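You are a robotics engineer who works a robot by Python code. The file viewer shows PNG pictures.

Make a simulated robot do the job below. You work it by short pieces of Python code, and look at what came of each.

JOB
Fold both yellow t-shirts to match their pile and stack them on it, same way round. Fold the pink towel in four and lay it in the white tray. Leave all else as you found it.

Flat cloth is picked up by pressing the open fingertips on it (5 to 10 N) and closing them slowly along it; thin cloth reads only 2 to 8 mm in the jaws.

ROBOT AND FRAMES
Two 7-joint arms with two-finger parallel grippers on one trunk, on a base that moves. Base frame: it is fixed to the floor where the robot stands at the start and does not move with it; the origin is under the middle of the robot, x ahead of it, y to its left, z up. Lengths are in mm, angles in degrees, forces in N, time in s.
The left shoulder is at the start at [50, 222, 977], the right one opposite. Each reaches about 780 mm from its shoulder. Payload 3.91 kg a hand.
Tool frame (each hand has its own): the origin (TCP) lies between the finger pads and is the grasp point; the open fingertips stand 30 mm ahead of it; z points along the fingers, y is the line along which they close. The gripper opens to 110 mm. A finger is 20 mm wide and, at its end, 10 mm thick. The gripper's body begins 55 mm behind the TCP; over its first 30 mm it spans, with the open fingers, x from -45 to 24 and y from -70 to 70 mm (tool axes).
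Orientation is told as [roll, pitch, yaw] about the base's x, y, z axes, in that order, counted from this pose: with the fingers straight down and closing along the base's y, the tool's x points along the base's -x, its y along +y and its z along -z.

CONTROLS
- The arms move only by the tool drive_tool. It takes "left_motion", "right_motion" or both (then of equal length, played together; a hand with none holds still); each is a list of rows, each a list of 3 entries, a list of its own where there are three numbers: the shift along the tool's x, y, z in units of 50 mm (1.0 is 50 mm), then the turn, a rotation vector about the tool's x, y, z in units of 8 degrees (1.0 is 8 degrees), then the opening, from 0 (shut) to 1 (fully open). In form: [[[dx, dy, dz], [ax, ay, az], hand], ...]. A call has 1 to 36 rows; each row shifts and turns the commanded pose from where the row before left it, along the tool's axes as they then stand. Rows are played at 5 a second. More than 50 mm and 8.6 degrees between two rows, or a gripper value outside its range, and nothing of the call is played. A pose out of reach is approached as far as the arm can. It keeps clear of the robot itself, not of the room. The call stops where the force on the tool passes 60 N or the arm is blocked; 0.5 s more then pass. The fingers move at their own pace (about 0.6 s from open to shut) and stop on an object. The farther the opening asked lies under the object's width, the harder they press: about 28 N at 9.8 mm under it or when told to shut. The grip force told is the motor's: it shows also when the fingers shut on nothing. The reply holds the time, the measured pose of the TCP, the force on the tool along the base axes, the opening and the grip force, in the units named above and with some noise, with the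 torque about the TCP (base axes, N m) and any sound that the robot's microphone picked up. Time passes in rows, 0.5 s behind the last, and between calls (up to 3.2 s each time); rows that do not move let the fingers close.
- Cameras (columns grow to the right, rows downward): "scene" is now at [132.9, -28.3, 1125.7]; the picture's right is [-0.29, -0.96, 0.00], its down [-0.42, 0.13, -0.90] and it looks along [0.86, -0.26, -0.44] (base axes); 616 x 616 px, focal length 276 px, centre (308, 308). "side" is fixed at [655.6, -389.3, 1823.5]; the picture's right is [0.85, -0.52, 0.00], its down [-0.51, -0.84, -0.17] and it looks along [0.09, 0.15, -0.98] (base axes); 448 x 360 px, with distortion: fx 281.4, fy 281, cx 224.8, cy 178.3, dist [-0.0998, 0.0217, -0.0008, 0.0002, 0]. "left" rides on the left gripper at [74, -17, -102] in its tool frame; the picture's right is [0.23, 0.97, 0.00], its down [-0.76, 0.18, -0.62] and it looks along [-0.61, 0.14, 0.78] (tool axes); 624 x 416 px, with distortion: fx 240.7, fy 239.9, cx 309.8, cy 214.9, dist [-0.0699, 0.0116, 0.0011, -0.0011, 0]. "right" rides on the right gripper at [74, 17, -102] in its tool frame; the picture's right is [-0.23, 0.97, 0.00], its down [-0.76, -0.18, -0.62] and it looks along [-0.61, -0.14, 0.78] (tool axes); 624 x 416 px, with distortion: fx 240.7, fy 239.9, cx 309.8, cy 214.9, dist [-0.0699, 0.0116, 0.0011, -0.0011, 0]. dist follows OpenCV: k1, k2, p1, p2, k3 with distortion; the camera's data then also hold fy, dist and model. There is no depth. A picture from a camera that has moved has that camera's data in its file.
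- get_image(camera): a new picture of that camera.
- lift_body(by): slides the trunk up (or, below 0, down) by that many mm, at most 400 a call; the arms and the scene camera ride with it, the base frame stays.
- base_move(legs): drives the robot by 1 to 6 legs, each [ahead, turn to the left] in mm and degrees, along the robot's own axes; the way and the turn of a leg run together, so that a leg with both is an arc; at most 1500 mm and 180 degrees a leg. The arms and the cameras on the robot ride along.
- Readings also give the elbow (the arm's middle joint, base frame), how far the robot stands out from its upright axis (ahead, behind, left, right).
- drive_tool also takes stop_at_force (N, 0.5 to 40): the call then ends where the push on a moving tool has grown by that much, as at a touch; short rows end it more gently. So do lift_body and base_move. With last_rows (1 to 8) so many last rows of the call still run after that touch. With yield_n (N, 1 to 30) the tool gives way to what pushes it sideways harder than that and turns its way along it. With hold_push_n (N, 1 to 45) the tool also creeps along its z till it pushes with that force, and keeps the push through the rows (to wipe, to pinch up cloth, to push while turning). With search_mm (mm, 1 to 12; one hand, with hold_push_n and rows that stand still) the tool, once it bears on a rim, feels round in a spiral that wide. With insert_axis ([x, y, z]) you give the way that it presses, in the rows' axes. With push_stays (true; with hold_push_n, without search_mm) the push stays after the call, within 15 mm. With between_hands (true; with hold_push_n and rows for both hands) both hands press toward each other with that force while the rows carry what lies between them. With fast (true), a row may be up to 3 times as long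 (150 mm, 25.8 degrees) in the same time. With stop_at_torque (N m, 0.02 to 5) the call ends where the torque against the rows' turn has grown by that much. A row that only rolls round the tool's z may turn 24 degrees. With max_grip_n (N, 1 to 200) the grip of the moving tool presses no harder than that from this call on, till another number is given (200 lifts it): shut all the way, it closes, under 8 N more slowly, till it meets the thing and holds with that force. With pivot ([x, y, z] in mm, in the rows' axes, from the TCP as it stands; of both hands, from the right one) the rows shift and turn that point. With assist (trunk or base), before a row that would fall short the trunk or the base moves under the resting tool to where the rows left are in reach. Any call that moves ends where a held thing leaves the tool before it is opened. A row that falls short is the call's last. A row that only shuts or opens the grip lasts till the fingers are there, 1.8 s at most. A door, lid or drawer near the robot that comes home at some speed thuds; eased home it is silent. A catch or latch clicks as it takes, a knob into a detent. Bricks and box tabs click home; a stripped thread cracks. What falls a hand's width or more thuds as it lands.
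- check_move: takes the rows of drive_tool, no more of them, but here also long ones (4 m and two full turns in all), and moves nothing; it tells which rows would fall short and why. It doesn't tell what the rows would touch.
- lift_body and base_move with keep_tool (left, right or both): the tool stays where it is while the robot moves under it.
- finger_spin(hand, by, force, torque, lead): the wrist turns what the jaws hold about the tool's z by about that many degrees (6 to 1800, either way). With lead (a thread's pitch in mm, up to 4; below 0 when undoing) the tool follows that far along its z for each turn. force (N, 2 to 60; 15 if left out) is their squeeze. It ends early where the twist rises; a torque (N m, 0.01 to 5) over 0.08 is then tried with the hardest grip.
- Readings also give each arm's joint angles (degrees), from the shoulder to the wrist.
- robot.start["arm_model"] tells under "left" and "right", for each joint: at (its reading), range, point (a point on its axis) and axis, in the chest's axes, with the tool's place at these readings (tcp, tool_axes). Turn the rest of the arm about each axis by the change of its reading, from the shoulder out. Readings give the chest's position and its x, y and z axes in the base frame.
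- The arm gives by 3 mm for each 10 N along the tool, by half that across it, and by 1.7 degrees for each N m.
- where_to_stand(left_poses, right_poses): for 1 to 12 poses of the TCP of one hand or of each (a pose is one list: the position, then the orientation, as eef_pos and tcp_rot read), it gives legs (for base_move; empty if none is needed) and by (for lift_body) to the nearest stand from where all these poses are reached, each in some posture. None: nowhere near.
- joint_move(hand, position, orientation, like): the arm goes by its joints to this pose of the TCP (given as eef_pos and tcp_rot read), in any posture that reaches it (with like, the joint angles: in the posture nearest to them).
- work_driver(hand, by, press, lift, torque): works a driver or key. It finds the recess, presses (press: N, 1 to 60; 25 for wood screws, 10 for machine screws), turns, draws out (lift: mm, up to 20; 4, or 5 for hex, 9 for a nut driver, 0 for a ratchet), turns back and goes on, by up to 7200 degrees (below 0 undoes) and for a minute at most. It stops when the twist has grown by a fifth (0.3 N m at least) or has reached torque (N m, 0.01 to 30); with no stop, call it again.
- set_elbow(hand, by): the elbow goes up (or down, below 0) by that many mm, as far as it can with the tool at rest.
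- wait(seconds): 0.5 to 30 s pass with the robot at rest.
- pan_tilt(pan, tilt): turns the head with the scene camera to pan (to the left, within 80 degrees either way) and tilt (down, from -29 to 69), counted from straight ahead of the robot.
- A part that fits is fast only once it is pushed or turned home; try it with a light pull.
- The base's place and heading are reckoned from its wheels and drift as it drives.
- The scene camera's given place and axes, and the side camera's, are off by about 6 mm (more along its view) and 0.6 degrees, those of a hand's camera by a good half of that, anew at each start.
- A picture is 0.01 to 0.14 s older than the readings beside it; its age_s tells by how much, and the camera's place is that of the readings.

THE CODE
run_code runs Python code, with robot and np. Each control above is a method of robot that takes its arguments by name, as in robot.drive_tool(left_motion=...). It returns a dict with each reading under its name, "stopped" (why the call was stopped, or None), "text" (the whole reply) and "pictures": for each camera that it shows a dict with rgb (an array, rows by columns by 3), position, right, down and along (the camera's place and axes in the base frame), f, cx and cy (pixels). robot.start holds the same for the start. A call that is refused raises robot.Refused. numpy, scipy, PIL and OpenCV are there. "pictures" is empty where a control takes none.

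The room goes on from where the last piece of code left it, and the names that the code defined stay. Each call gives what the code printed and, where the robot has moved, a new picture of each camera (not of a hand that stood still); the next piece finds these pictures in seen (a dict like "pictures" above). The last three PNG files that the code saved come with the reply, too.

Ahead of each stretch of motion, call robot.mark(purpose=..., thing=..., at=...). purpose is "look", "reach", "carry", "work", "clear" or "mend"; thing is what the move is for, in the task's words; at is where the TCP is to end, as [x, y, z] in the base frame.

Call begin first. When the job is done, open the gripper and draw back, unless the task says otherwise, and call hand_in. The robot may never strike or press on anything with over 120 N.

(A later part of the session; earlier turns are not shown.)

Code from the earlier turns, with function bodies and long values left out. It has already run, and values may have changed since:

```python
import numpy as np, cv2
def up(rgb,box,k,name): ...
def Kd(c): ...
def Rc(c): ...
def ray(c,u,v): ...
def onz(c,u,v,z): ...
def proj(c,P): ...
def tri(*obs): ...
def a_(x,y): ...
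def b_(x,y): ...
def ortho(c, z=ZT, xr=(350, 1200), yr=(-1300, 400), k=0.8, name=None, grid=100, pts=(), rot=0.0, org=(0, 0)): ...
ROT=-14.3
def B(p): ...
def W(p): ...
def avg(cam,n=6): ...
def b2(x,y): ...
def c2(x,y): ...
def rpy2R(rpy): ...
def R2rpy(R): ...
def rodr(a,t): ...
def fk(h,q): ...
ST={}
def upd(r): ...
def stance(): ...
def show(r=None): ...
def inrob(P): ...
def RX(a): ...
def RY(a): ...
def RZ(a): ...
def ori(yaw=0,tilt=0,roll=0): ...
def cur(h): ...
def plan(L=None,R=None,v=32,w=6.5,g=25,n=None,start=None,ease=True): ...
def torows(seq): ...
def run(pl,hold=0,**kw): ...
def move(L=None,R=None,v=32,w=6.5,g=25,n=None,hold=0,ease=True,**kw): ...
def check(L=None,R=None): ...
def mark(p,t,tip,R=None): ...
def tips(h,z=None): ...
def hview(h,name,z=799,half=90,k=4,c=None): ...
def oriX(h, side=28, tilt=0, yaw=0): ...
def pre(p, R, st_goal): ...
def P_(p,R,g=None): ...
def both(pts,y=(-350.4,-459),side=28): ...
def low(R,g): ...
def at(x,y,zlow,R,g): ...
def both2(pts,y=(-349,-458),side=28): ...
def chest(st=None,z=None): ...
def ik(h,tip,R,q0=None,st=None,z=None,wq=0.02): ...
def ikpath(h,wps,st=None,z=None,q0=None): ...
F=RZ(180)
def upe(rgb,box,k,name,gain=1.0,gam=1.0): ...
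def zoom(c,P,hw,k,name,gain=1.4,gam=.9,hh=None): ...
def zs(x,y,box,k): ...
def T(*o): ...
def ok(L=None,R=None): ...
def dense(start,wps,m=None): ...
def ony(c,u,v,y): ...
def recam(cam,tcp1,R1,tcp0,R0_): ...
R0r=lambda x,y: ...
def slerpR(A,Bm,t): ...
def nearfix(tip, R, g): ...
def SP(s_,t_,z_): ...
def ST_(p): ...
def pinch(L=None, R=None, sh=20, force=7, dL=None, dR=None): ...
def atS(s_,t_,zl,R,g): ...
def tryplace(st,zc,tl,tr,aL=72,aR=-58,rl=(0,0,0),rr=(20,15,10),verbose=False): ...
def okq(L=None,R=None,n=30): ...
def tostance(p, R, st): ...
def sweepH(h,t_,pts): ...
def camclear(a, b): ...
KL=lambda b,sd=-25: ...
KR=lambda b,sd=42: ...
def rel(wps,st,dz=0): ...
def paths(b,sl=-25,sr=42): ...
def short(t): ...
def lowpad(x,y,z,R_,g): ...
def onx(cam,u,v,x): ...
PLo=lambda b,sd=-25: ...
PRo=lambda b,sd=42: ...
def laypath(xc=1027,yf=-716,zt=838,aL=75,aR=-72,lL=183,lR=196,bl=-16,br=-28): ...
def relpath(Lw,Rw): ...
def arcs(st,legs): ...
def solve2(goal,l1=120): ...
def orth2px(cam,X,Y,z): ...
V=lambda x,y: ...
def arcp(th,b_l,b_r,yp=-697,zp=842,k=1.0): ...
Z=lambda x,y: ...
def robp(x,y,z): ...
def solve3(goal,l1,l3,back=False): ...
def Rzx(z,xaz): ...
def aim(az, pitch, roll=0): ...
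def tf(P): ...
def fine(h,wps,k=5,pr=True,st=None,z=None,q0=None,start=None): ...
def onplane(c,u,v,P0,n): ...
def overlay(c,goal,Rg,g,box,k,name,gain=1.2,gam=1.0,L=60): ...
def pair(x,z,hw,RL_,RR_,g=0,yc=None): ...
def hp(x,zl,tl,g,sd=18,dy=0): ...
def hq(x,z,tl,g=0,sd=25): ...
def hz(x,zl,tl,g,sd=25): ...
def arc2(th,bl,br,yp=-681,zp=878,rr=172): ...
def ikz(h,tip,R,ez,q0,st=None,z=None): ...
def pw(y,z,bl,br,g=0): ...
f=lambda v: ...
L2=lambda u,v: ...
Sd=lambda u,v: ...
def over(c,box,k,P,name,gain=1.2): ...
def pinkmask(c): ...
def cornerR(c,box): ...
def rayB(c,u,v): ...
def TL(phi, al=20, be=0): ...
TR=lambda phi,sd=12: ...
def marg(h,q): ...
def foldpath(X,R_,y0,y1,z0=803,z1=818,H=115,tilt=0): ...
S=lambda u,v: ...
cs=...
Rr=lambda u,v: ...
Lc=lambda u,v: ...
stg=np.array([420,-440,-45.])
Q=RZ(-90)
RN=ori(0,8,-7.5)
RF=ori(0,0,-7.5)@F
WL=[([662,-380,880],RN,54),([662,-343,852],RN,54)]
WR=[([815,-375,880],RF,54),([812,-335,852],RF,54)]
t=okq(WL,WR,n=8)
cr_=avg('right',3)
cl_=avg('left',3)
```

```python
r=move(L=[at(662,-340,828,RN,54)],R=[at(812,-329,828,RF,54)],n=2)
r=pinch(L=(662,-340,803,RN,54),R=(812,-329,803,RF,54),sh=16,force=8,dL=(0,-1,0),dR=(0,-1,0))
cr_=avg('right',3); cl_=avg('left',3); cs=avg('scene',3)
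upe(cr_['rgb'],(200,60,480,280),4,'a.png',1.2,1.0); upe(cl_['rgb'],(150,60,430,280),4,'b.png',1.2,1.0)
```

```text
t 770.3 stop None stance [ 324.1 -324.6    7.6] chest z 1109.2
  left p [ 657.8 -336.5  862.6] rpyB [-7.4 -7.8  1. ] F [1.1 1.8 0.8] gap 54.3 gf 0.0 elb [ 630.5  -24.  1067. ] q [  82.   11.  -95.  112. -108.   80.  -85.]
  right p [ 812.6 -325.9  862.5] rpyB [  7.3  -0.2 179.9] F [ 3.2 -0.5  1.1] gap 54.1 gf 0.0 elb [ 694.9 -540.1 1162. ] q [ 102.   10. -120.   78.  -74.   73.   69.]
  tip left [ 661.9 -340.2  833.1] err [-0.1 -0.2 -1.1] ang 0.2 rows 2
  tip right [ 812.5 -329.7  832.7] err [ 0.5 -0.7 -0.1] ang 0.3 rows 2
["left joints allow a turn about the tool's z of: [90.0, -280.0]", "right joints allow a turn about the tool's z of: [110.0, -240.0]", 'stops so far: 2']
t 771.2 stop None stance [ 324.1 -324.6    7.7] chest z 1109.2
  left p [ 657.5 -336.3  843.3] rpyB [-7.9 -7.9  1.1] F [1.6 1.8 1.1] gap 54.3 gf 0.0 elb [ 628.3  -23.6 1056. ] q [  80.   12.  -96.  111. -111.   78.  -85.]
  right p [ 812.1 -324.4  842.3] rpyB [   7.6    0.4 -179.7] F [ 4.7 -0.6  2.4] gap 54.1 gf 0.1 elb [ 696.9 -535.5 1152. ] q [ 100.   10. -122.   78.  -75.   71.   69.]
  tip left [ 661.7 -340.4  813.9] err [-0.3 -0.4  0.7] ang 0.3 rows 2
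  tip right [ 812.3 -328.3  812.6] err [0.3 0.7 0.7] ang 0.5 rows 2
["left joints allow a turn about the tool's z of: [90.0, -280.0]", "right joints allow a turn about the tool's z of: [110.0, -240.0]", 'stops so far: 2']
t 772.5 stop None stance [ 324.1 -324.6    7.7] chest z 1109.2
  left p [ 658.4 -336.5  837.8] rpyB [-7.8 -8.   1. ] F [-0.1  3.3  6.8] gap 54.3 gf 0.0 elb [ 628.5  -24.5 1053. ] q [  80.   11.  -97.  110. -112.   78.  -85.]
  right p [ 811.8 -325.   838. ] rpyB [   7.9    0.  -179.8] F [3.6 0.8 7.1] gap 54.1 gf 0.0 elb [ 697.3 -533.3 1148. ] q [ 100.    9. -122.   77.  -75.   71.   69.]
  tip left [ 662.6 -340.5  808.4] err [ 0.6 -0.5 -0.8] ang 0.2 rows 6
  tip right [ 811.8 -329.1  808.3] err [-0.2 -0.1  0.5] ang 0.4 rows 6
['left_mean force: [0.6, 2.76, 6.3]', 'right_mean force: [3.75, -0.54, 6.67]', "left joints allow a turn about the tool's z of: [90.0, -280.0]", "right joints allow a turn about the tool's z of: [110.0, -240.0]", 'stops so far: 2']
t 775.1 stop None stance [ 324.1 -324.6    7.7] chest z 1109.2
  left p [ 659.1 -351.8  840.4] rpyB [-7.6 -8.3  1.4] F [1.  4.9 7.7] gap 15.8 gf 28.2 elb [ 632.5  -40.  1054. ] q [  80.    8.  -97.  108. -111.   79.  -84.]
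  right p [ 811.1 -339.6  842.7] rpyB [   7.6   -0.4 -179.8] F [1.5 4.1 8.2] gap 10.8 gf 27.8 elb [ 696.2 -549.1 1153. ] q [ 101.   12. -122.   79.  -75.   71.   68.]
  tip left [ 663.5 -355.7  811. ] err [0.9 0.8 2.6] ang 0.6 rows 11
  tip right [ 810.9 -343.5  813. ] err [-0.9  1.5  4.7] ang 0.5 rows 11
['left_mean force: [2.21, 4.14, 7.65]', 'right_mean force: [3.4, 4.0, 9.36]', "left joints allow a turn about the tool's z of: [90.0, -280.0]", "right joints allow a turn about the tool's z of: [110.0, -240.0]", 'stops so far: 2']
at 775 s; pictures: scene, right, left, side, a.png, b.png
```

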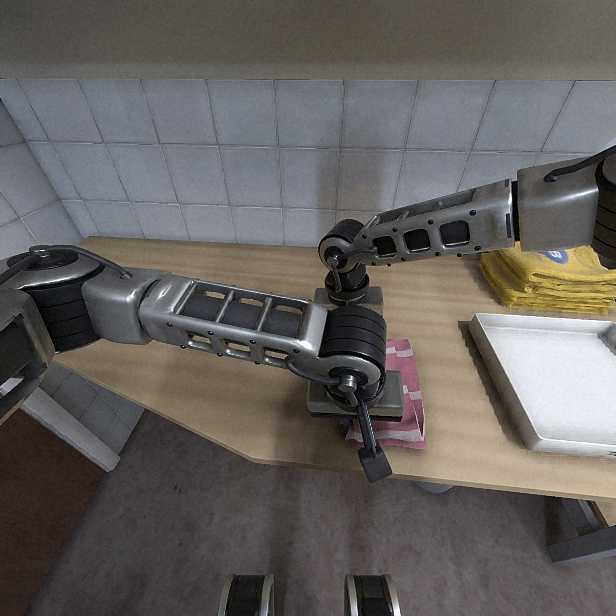

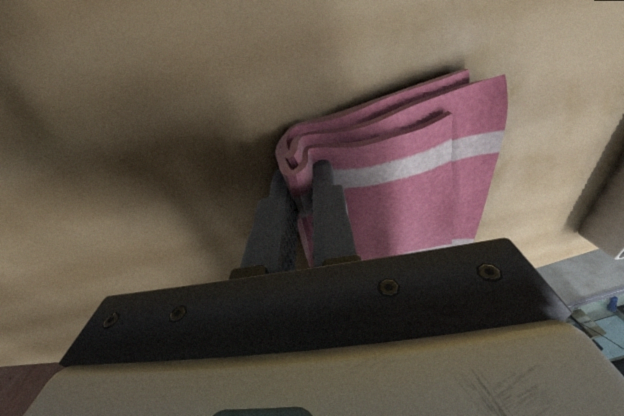

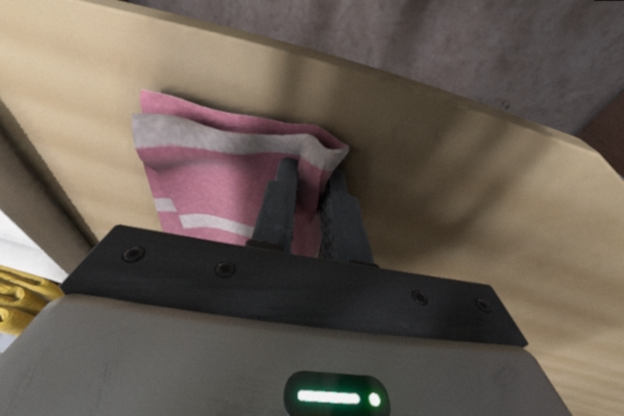

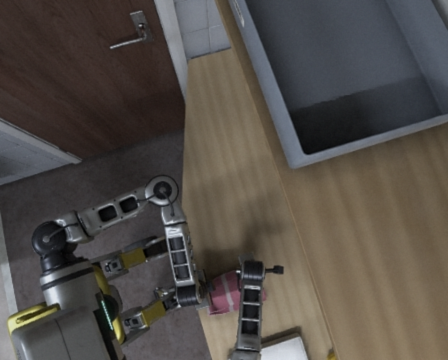

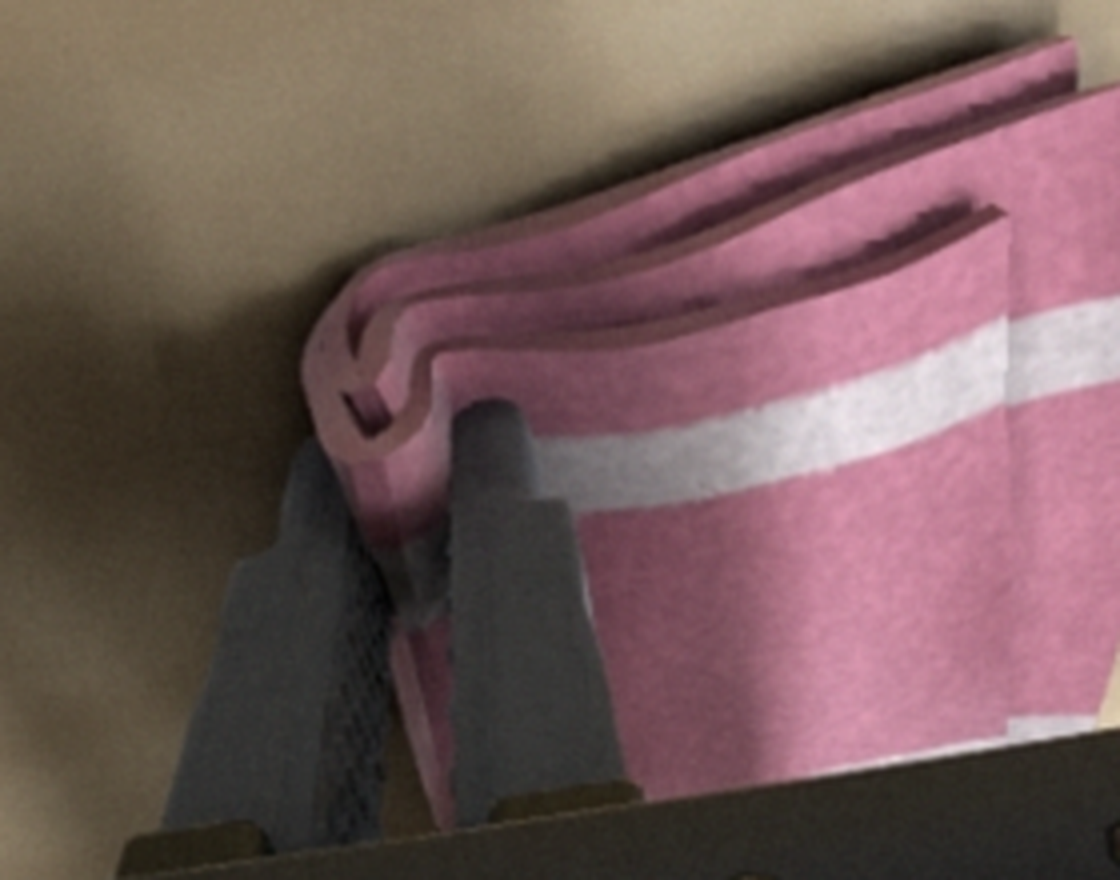

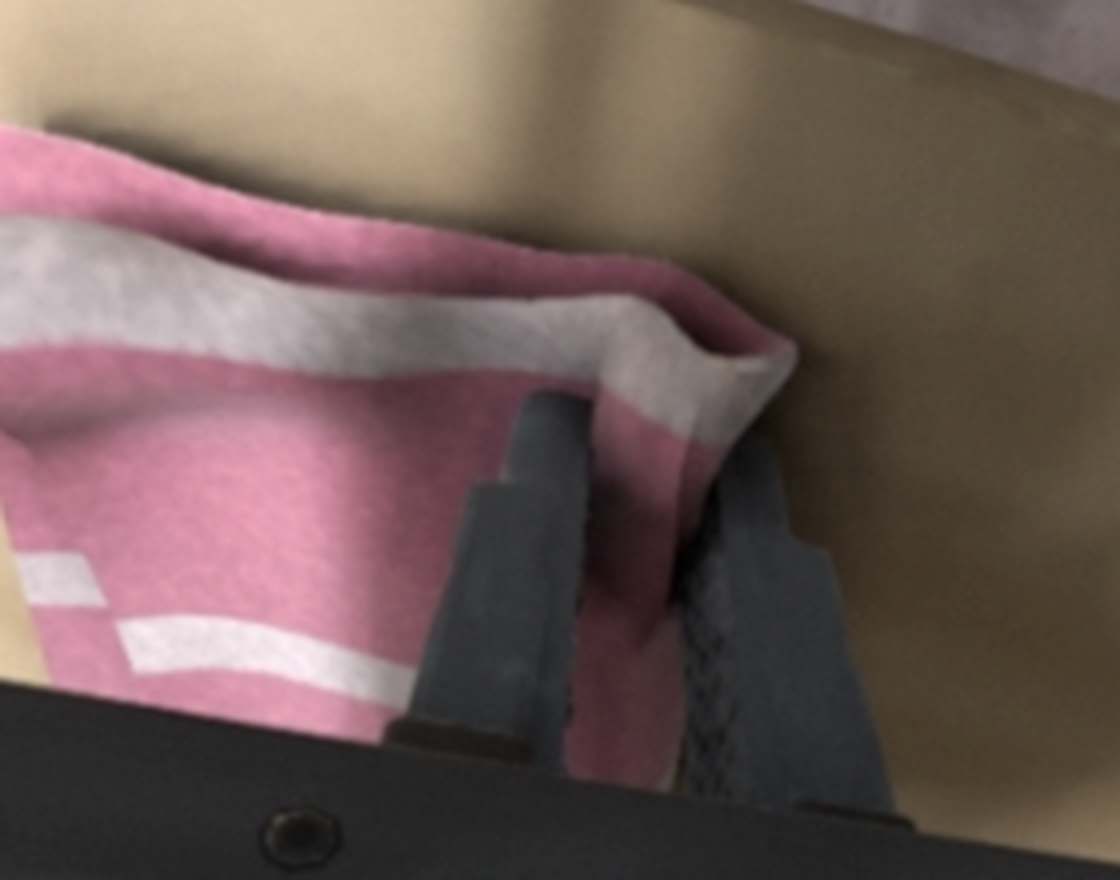

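```python
pL,RLc,_=cur('left'); pR,RRc,_=cur('right'); cm=(pL+pR)/2; dv=(pL-pR)/2; dv[2]=0
RNc=ori(0,8,-3); RFc=ori(0,0,-3)@F
def pairp(c,yaw,g=0,dr=0):
    Q=RZ(yaw); return (np.array(c,float)+Q@dv,Q@RX(dr)@RNc,g),(np.array(c,float)-Q@dv,Q@RX(dr)@RFc,g)
goal=np.array([420,-445,-45.])
hov=pairp([730,-735,975],-92)
aL=pre(hov[0][0],hov[0][1],goal); aR=pre(hov[1][0],hov[1][1],goal); c1=(aL[0]+aR[0])/2; yaw1=-92+(stance()[2]-goal[2]); print(c1,yaw1)
seq=[pairp([cm[0],cm[1]-12,860],0),pairp([cm[0],cm[1]-25,925],0),pairp((np.array([cm[0],cm[1]-25,975])+c1)/2,yaw1/2),pairp(c1,yaw1)]
WL=[a for a,b in seq]; WR=[b for a,b in seq]
fine('left',WL); fine('right',WR); print(short(okq(WL,WR,n=18)))
lg=solve3(goal,0,60); print(lg,arcs(stance(),lg)[::10].round().tolist())
```

```text
[ 742.7 -253.7  975. ] -39.3
[ 664. -368.  860.] q [  85.    2.  -92.  105. -103.   87.  -84.] err 0.0 0.0 elb [ 640.  -68. 1085.] wr [ 633. -356. 1078.]
[ 664. -381.  925.] q [ 91.  -1. -85. 102. -96.  92. -85.] err 0.0 0.0 elb [ 642.  -82. 1119.] wr [ 633. -369. 1143.]
[ 668. -295.  975.] q [  94.   17.  -77.  113.  -88.   96. -111.] err 0.0 0.0 elb [ 622.    8. 1133.] wr [ 643. -274. 1193.]
[ 682. -212.  975.] q [  91.   33.  -74.  116.  -85.   96. -143.] err 0.0 0.0 elb [ 582.   82. 1117.] wr [ 665. -184. 1193.]
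[ 811. -356.  860.] q [ 106.   20. -119.   87.  -73.   71.   68.] err 0.0 0.0 elb [ 689. -586. 1180.] wr [ 811. -344. 1080.]
[ 811. -369.  925.] q [ 113.   23. -116.   89.  -69.   78.   65.] err 0.0 0.0 elb [ 676. -603. 1211.] wr [ 811. -357. 1145.]
[ 811. -333.  975.] q [ 117.   17. -114.   81.  -62.   83.   83.] err 0.0 0.0 elb [ 672. -570. 1235.] wr [ 815. -322. 1195.]
[ 804. -296.  975.] q [ 118.   10. -115.   76.  -58.   82.  104.] err 0.0 0.0 elb [ 672. -536. 1239.] wr [ 811. -287. 1195.]
every row is in reach
[[0, -60.7], [94, 0], [60, 8.0]] [[324.0, -325.0, 5.0], [324.0, -325.0, -26.0], [327.0, -328.0, -53.0], [355.0, -366.0, -53.0], [383.0, -402.0, -53.0], [402.0, -425.0, -49.0]]
at 775 s; pictures: scene, side
```

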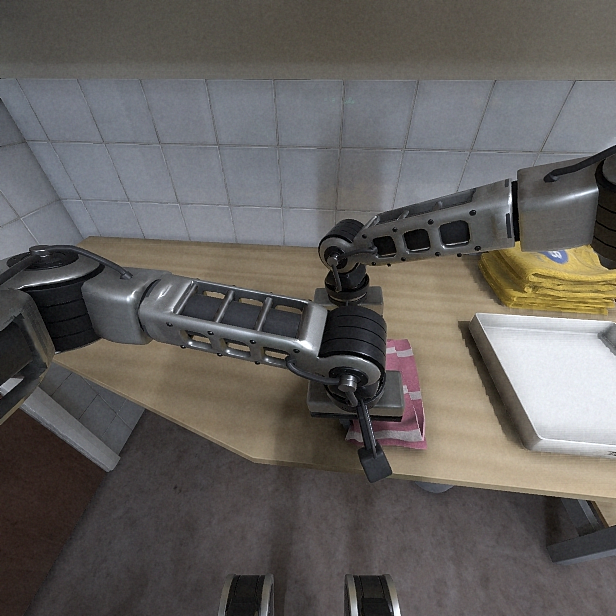

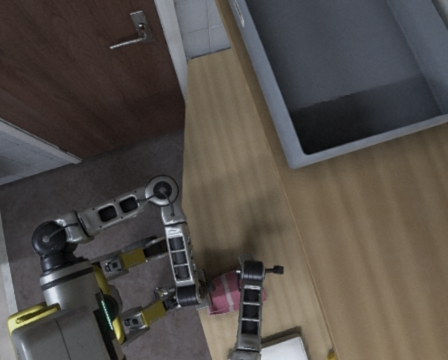

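```python
mark('carry','pink towel',[830,-660,820],RZ(-92)@RNc)
r=move(L=WL[:2],R=WR[:2],v=18)
cr_=avg('right',3); cl_=avg('left',3); cs=avg('scene',3)
upe(cr_['rgb'],(200,40,480,260),4,'a.png',1.2,1.0); upe(cl_['rgb'],(170,40,450,260),4,'b.png',1.2,1.0)
```

```text
t 777.5 stop None stance [ 324.1 -324.6    7.6] chest z 1109.2
  left p [ 659.6 -379.6  951. ] rpyB [-2.9 -7.6  0.3] F [ 1.3  1.8 -2.3] gap 9.7 gf 28.5 elb [ 643.3  -82.7 1118. ] q [ 91.  -0. -86. 103. -96.  92. -85.]
  right p [ 810.7 -368.6  950.9] rpyB [  3.    0.2 179.8] F [ 1.3 -0.2 -1. ] gap 9.7 gf 24.3 elb [ 675.3 -604.9 1207. ] q [ 112.   23. -116.   88.  -70.   78.   66.]
  tip left [ 663.6 -381.1  921.3] err [ 0.1 -0.5 -3.7] ang 0.4 rows 8
  tip right [ 810.8 -370.2  920.9] err [-0.2 -1.6 -4.1] ang 0.3 rows 8
["left joints allow a turn about the tool's z of: [80.0, -260.0]", "right joints allow a turn about the tool's z of: [120.0, -240.0]", 'stops so far: 2']
at 778 s; pictures: scene, right, left, side, a.png, b.png
```

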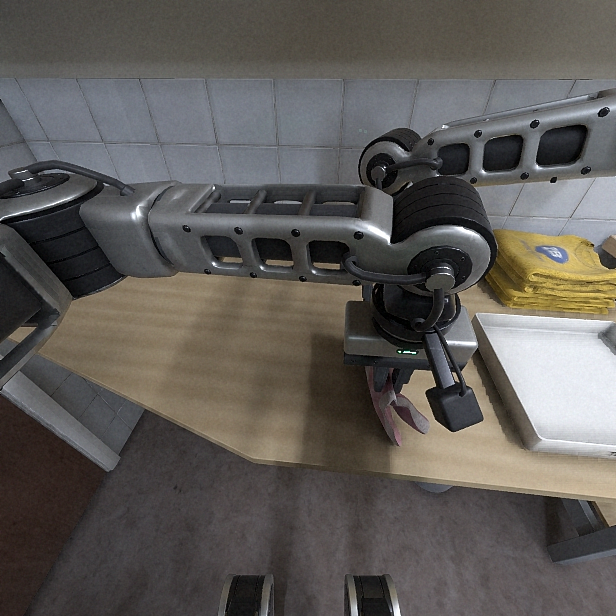

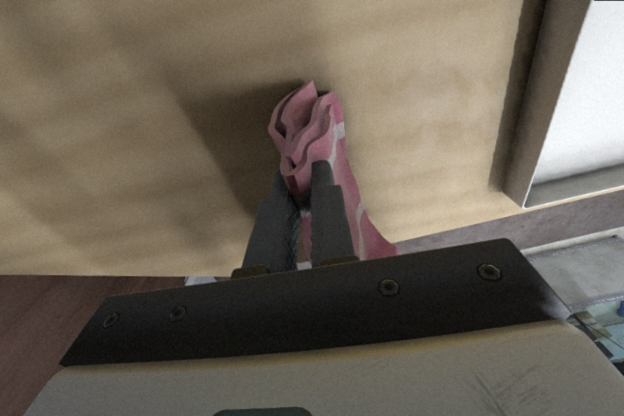

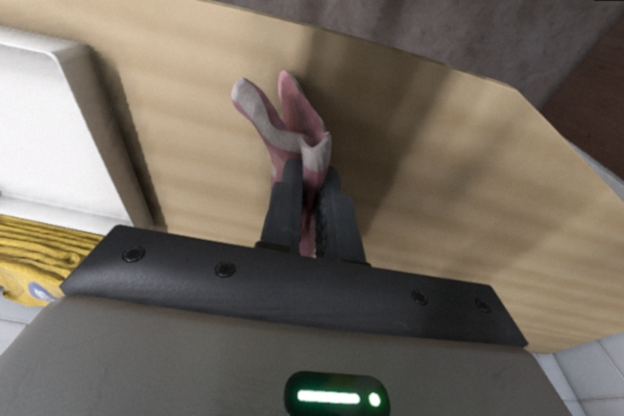

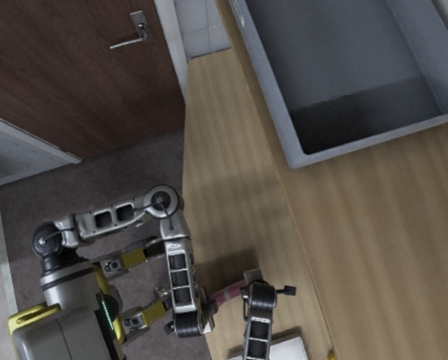

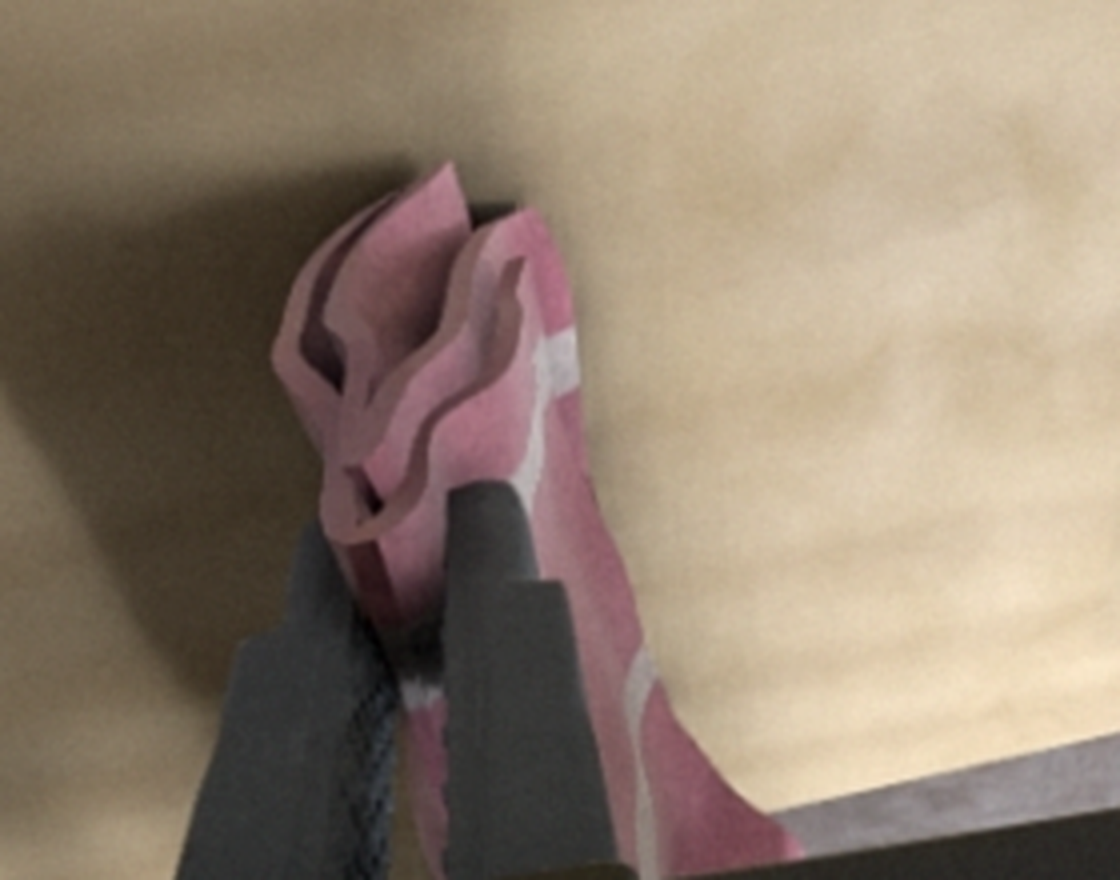

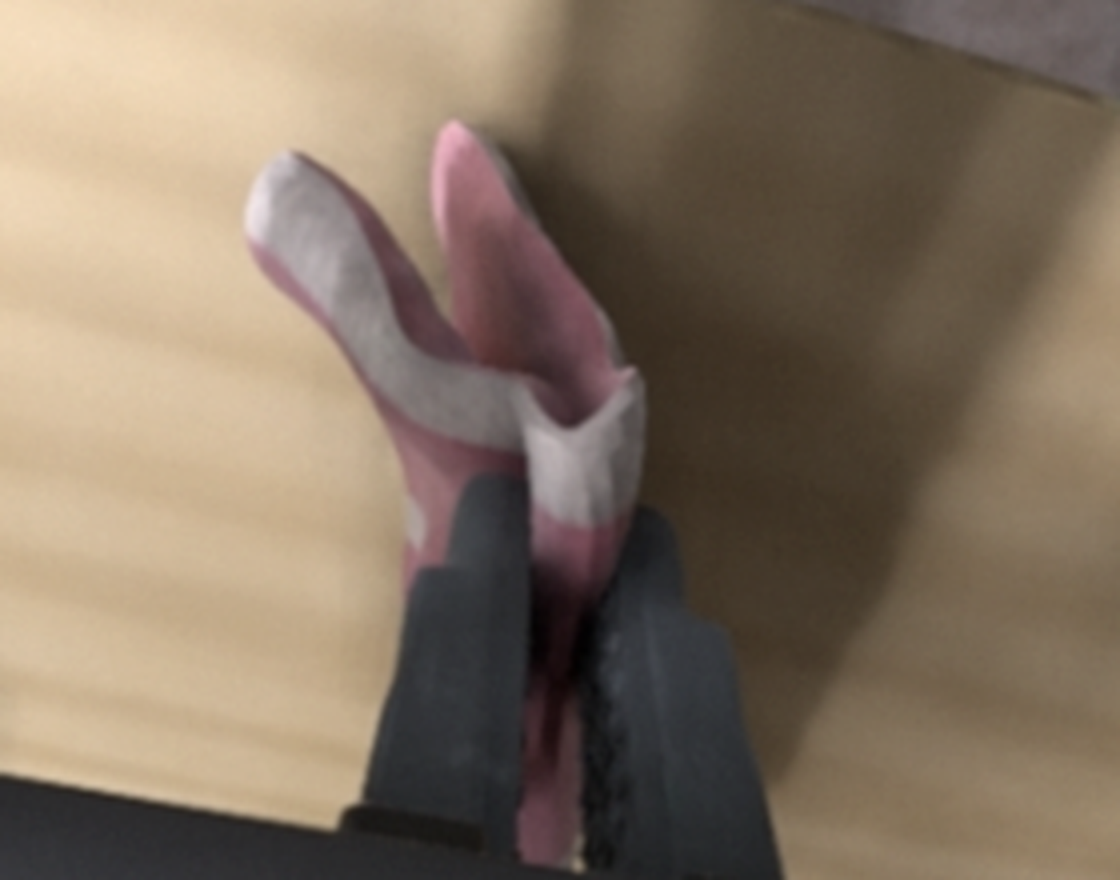

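```python
c1[2]=985
seq=[pairp((np.array([cm[0],cm[1]-25,975])+c1)/2,yaw1/2),pairp(c1,yaw1)]
WL=[a for a,b in seq]; WR=[b for a,b in seq]
r=move(L=WL,R=WR,v=24,w=5)
if not r['stopped'] and min(ST['left_opening'] if 'left_opening' in ST else 9,9)>5:
    r=robot.base_move(legs=[[0,-60.7],[154,8]]); upd(r); show(); print(r['stopped'],cur('left')[0],cur('right')[0])
    cr_=avg('right',3); cl_=avg('left',3); cs=avg('scene',3)
    ortho(cs,z=838,xr=(560,1000),yr=(-1000,-500),k=1.8,name='a.png',rot=ROT,grid=50)
    ortho(cl_,z=838,xr=(560,1000),yr=(-1000,-500),k=1.8,name='b.png',rot=ROT,grid=50)
    ortho(cr_,z=838,xr=(560,1000),yr=(-1000,-500),k=1.8,name='c.png',rot=ROT,grid=50)
```

```text
t 779.9 stop None stance [ 324.1 -324.6    7.6] chest z 1109.4
  left p [ 679.6 -207.3 1013.3] rpyB [ -3.2  -8.1 -38.9] F [ 0.4 -0.3  0.1] gap 9.3 gf 28.5 elb [ 581.7   82.2 1121. ] q [  91.   34.  -73.  116.  -83.   97. -143.]
  right p [ 804.7 -294.2 1014.4] rpyB [  3.    0.3 140.6] F [ 3.  -0.7 -0.3] gap 9.3 gf 23.7 elb [ 669.  -535.4 1241. ] q [ 118.    9. -115.   74.  -57.   83.  103.]
  tip left [ 681.8 -211.2  983.6] err [-0.   0.5 -1.4] ang 0.2 rows 10
  tip right [ 803.8 -295.5  984.4] err [ 0.3  0.3 -0.6] ang 0.3 rows 10
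["left joints allow a turn about the tool's z of: [30.0, -320.0]", "right joints allow a turn about the tool's z of: [80.0, -280.0]", 'stops so far: 2']
t 784.3 stop None stance [ 426.3 -440.9  -44.8] chest z 1109.4
  left p [ 735.7 -647.1 1013.6] rpyB [ -3.2  -8.  -91.1] F [ 1.6  0.  -0.6] gap 9.3 gf 27.0 elb [ 903.8 -391.9 1121. ] q [  91.   34.  -73.  116.  -83.   97. -143.]
  right p [ 744.5 -799.4 1014.4] rpyB [ 3.1  0.  88.3] F [ 0.3 -2.5  1. ] gap 9.1 gf 22.2 elb [ 471.2 -840.7 1241. ] q [ 118.    9. -115.   74.  -57.   84.  103.]
None [ 734.  -651.3  983.9] [ 742.9 -799.3  984.4]
at 785 s; pictures: scene, right, left, side, a.png, b.png, c.png
```

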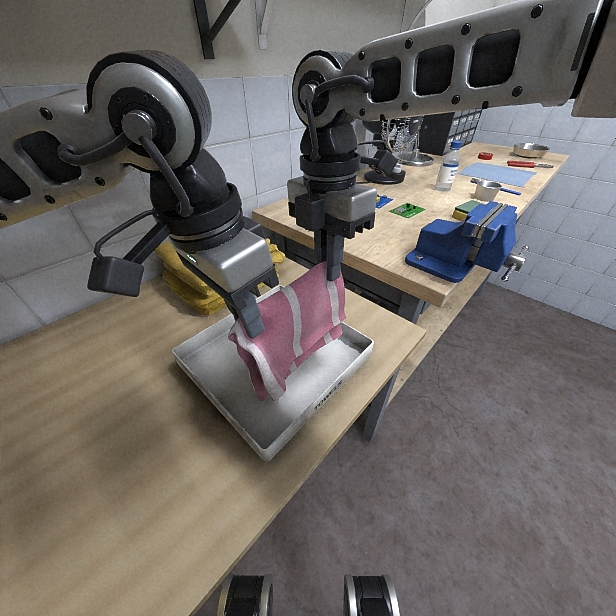

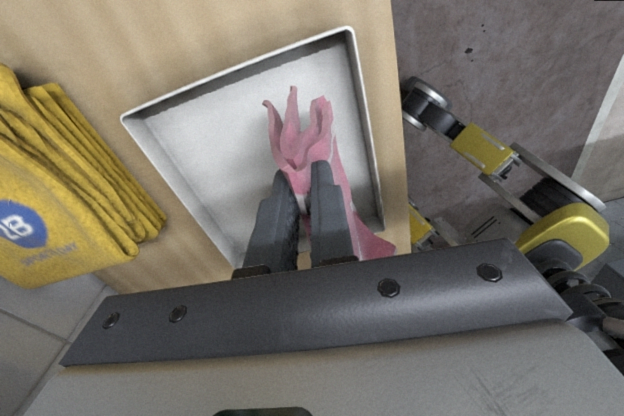

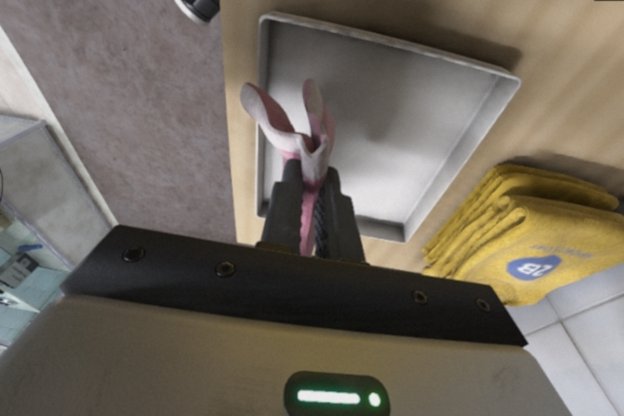

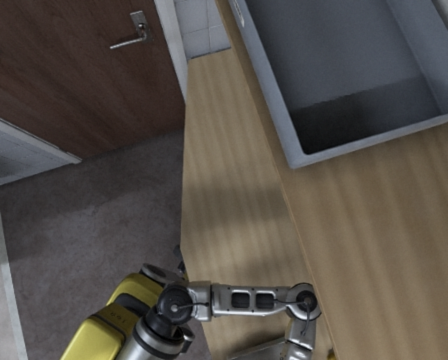

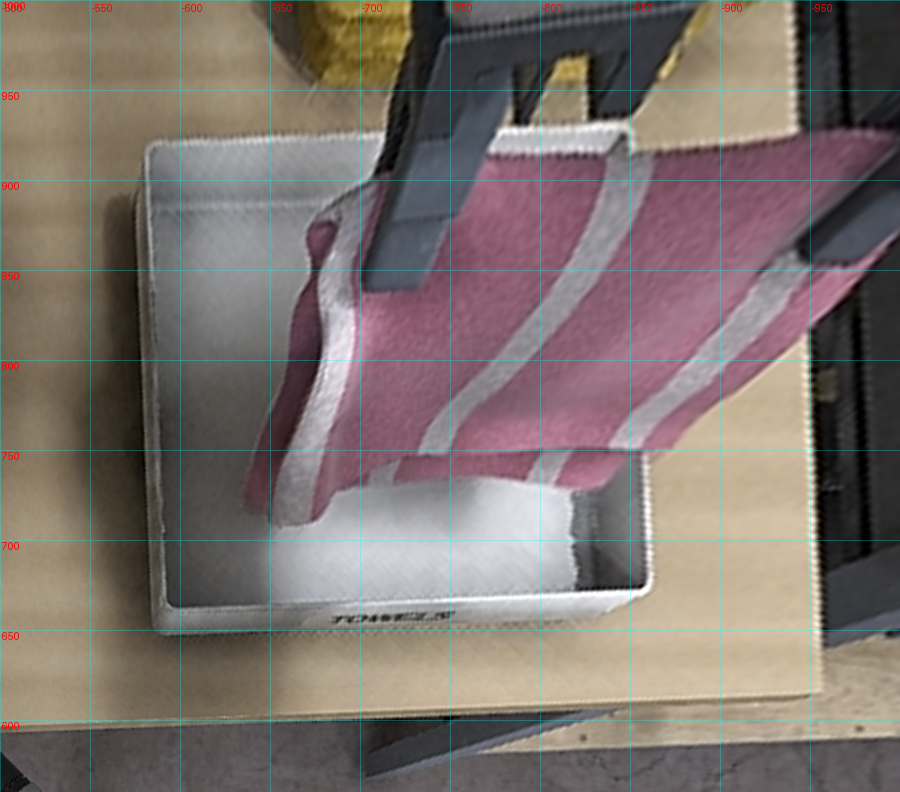

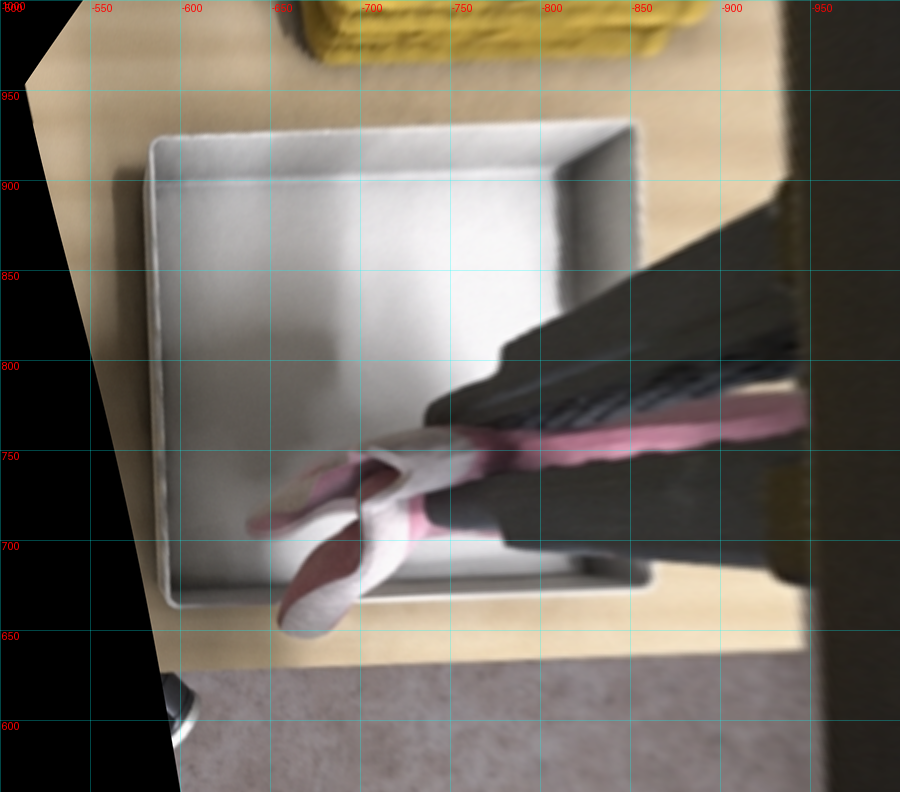

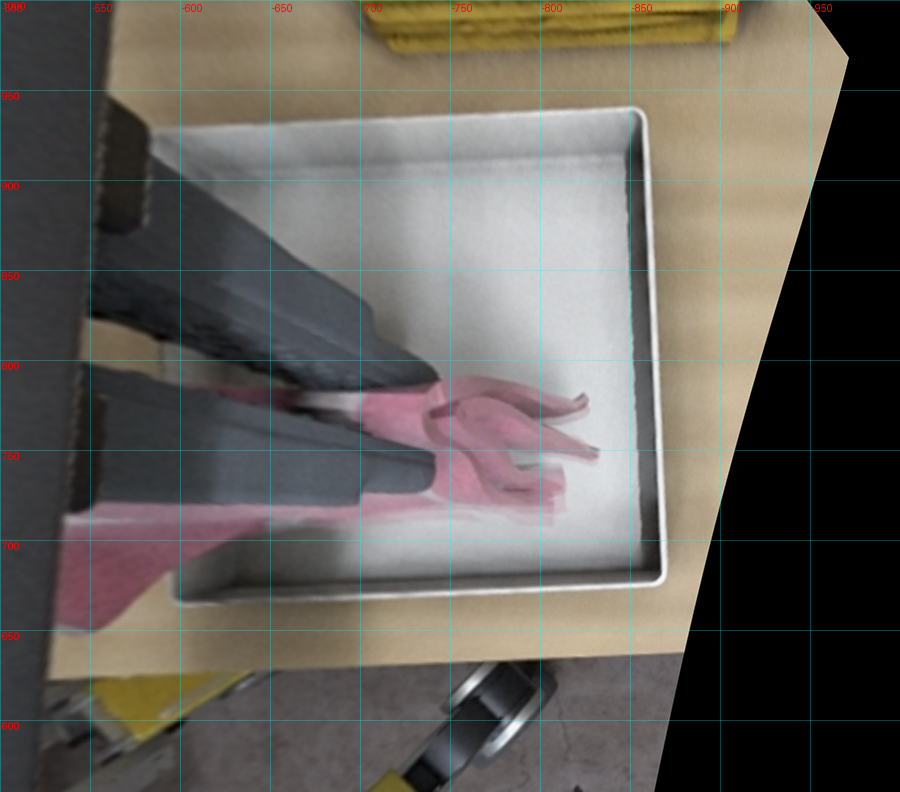

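```python
cr_=avg('right',2); cl_=avg('left',2); cs=avg('scene',2)
upe(cr_['rgb'],(230,60,410,280),5,'a.png',1.1,1.0); upe(cs['rgb'],(200,240,380,430),5,'b.png',1.1,1.0)
pL,RLc,_=cur('left'); pR,RRc,_=cur('right'); cm=(pL+pR)/2; dv2=(pL-pR)/2; dv2[2]=0
def lay(X,z,roll,g=0,yaw=0,Y=-723):
    Q=RZ(yaw); Rr_=RY(roll); c=np.array([X,Y,z],float)
    return (c+Q@dv2,Q@Rr_@RLc,g),(c-Q@dv2,Q@Rr_@RRc,g)
print(lay(800,900,30)[1][1][:,2].round(2))
for lgs in ([(0,0)],[(0,8)],[(0,15)],[(30,0)],[(30,8)]):
    st=arcs(stance(),lgs)[-1]; o=[]
    for X,z,ro in ((775,915,35),(815,870,30),(835,820,15),(850,820,25)):
        a,b=lay(X,z,ro); ql,el,_,_=ik('left',a[0],a[1],None,st); qr,er,_,_=ik('right',b[0],b[1],None,st); o.append((round(el),int(ql[6]),int(ql[5]),round(er),int(qr[1])))
    print(st.round(),o)
```

```text
[-0.6  0.  -0.8]
[ 426. -441.  -45.] [(0, -170, 89, 23, -21), (7, -170, 104, 35, -21), (5, -170, 80, 20, -21), (15, -170, 88, 43, -21)]
[ 426. -441.  -37.] [(0, -170, 105, 8, -17), (11, -170, 102, 19, -19), (8, -170, 79, 5, -18), (18, -170, 87, 29, -19)]
[ 426. -441.  -30.] [(5, -170, 111, 0, -4), (16, -170, 100, 6, -13), (12, -170, 78, 0, -1), (22, -170, 85, 16, -13)]
[ 448. -462.  -45.] [(0, -168, 85, 12, -21), (2, -170, 105, 23, -21), (1, -170, 80, 9, -21), (11, -170, 89, 32, -21)]
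[ 449. -460.  -37.] [(0, -170, 89, 0, -13), (6, -170, 103, 7, -21), (4, -170, 80, 0, -9), (14, -170, 88, 17, -21)]
at 788 s; pictures: a.png, b.png
```

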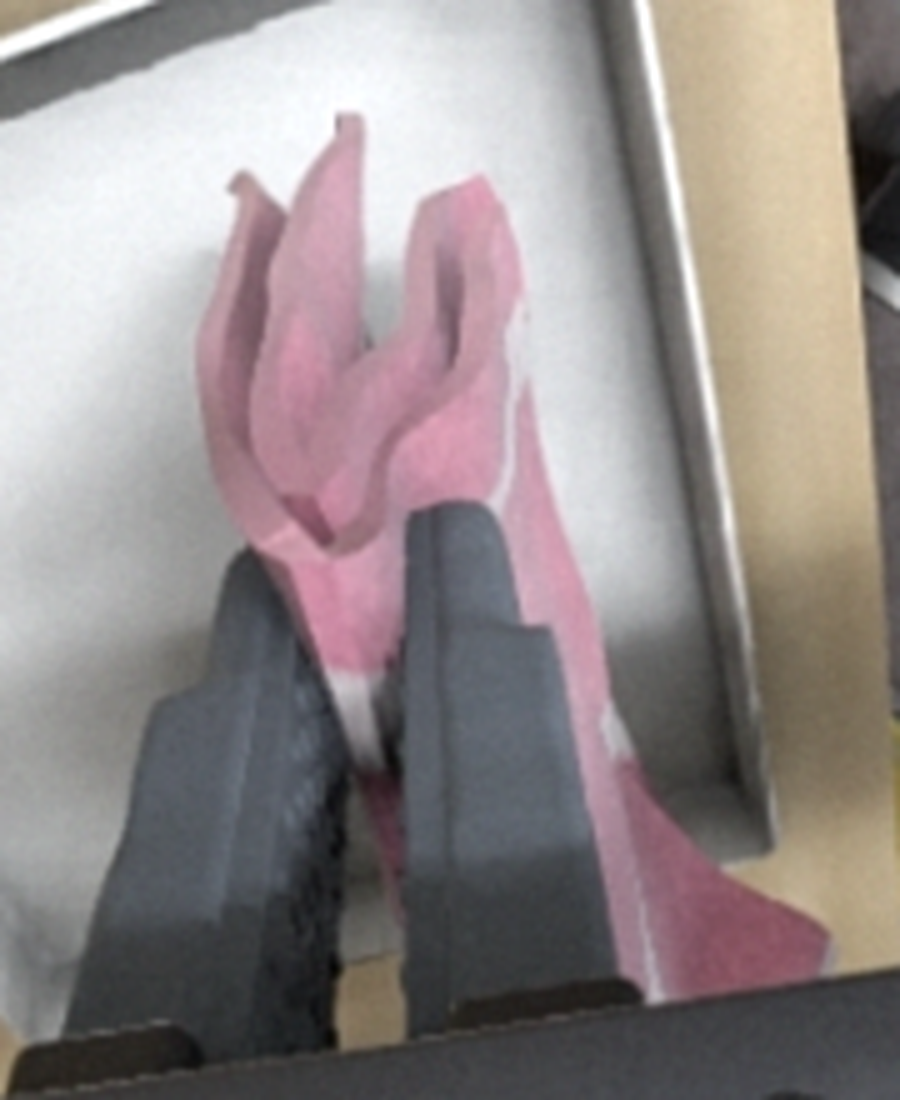

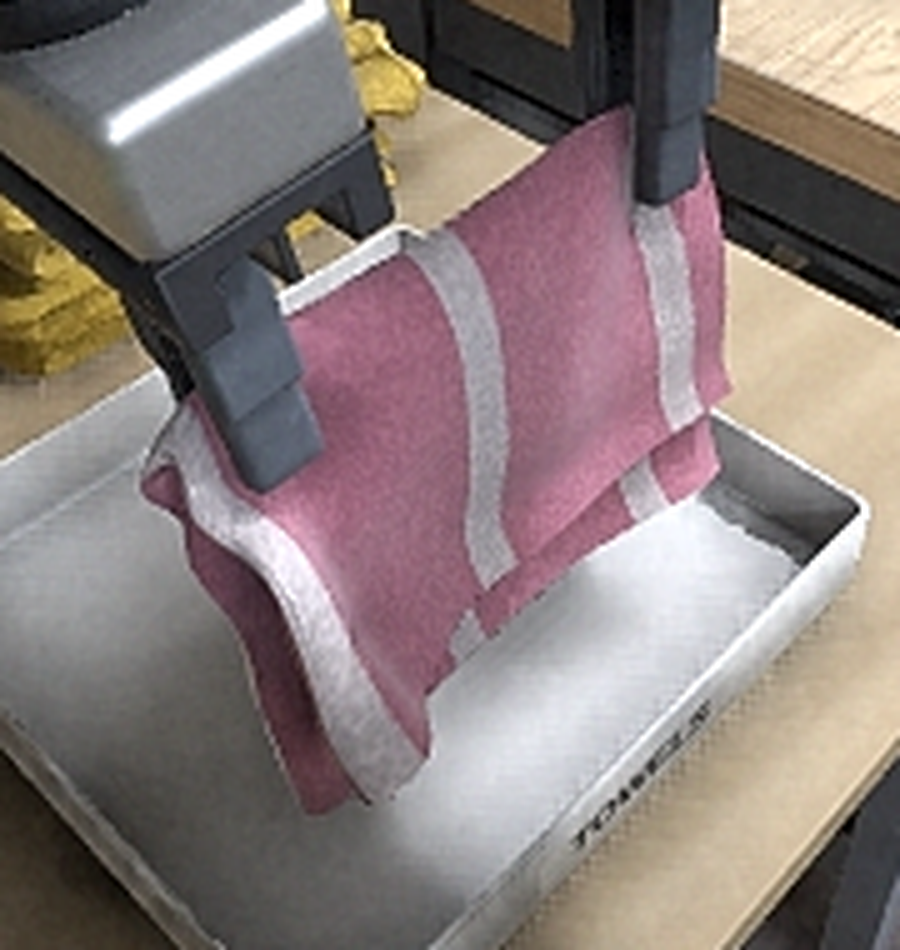

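```python
seq=[lay(680,978,4),lay(636,945,8),lay(668,918,10),lay(720,888,10),lay(765,860,7),lay(802,837,3),lay(832,823,-2)]
WL=[a for a,b in seq]; WR=[b for a,b in seq]
fine('left',WL); fine('right',WR); print(short(okq(WL,WR,n=26)))
print([int(camclear(a,b)) for a,b in seq])
```

```text
[ 676. -649.  978.] q [  90.   28.  -73.  121.  -82.   94. -133.] err 0.0 0.0 elb [ 899. -420. 1117.] wr [ 704. -619. 1194.]
[ 632. -649.  945.] q [  86.   25.  -76.  124.  -86.   89. -126.] err 0.0 0.0 elb [ 891. -439. 1094.] wr [ 675. -619. 1159.]
[ 664. -649.  918.] q [  81.   31.  -77.  123.  -88.   86. -135.] err 0.0 0.0 elb [ 901. -406. 1074.] wr [ 714. -619. 1130.]
[ 716. -649.  888.] q [  78.   38.  -78.  118.  -90.   84. -147.] err 0.0 0.0 elb [ 908. -370. 1061.] wr [ 766. -619. 1100.]
[ 761. -649.  860.] q [  76.   41.  -80.  114.  -94.   83. -155.] err 0.0 0.0 elb [ 910. -352. 1055.] wr [ 800. -619. 1074.]
[ 798. -649.  837.] q [  75.   43.  -82.  110.  -98.   82. -160.] err 0.0 0.0 elb [ 910. -344. 1051.] wr [ 822. -619. 1054.]
[ 828. -649.  823.] q [  75.   43.  -84.  108. -103.   81. -162.] err 0.0 0.0 elb [ 910. -341. 1051.] wr [ 833. -619. 1041.]
[ 684. -797.  978.] q [ 121.   17. -116.   89.  -57.   83.  108.] err 0.0 0.0 elb [ 436. -860. 1253.] wr [ 712. -797. 1196.]
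[ 640. -797.  945.] q [ 121.   21. -120.   98.  -59.   81.  111.] err 0.0 0.0 elb [ 418. -874. 1246.] wr [ 683. -797. 1161.]
[ 672. -797.  918.] q [ 115.   14. -120.   88.  -59.   82.  108.] err 0.0 0.0 elb [ 457. -863. 1225.] wr [ 722. -797. 1132.]
[ 724. -797.  888.] q [ 108.    5. -120.   72.  -59.   83.  104.] err 0.0 0.0 elb [ 504. -840. 1193.] wr [ 774. -797. 1102.]
[ 769. -797.  860.] q [ 102.   -2. -121.   59.  -61.   81.  100.] err 0.0 0.0 elb [ 533. -819. 1161.] wr [ 808. -797. 1077.]
[ 806. -797.  837.] q [  97.   -8. -121.   48.  -62.   78.   96.] err 0.0 0.0 elb [ 552. -799. 1134.] wr [ 830. -797. 1056.]
[ 836. -797.  823.] q [  93.  -11. -120.   40.  -63.   74.   93.] err 0.0 0.0 elb [ 562. -786. 1117.] wr [ 841. -797. 1043.]
every row is in reach
[183, 183, 183, 183, 183, 183, 183]
at 788 s; pictures: scene, side
```

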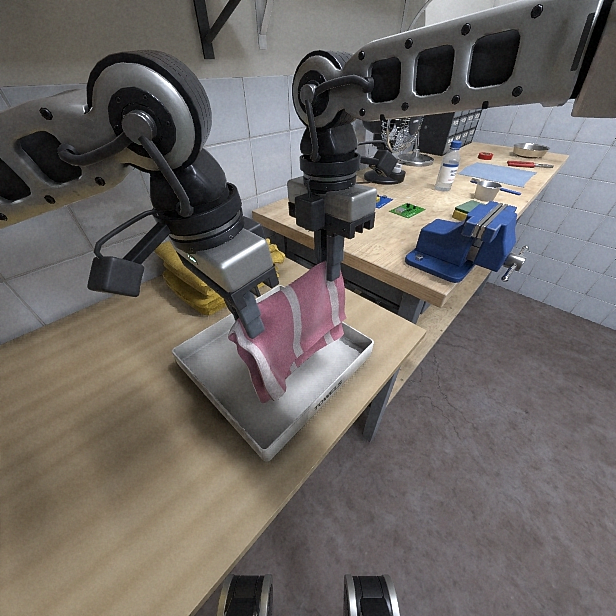

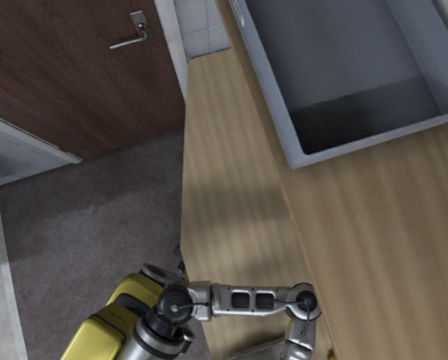

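```python
seq=[lay(645,980,6),lay(630,962,8),lay(636,938,9),lay(668,918,10),lay(720,888,10),lay(765,860,7),lay(802,838,3)]
WL=[a for a,b in seq]; WR=[b for a,b in seq]
t=okq(WL,WR,n=26); print(short(t))
if t.startswith('every'):
    r=move(L=WL,R=WR,v=20)
    cr_=avg('right',2); cl_=avg('left',2); cs=avg('scene',2)
    upe(cr_['rgb'],(220,20,520,280),4,'a.png',1.1,1.0); upe(cs['rgb'],(170,280,390,470),5,'b.png',1.1,1.0); upe(cl_['rgb'],(100,20,400,280),4,'c.png',1.1,1.0)
```

```text
every row is in reach
t 792.5 stop None stance [ 426.6 -441.3  -44.8] chest z 1109.4
  left p [ 801.  -645.4  867.4] rpyB [ -6.2  -8.1 -90.8] F [0.8 0.3 0.6] gap 9.1 gf 27.5 elb [ 906.7 -342.7 1048. ] q [  74.   42.  -81.  110.  -99.   82. -160.]
  right p [ 809.7 -796.9  867.7] rpyB [ 6.   0.2 88.3] F [-0.8 -0.7  0.3] gap 9.1 gf 22.6 elb [ 550.8 -796.6 1131. ] q [  96.   -8. -120.   46.  -63.   79.   95.]
  tip left [ 797.7 -649.6  837.9] err [ 0.2 -0.6 -0.1] ang 0.1 rows 18
  tip right [ 806.6 -796.9  837.9] err [ 0.1  0.1 -0.1] ang 0.1 rows 18
["left joints allow a turn about the tool's z of: [10.0, -340.0]", "right joints allow a turn about the tool's z of: [80.0, -270.0]", 'stops so far: 2']
at 792 s; pictures: scene, right, left, side, a.png, b.png, c.png
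```

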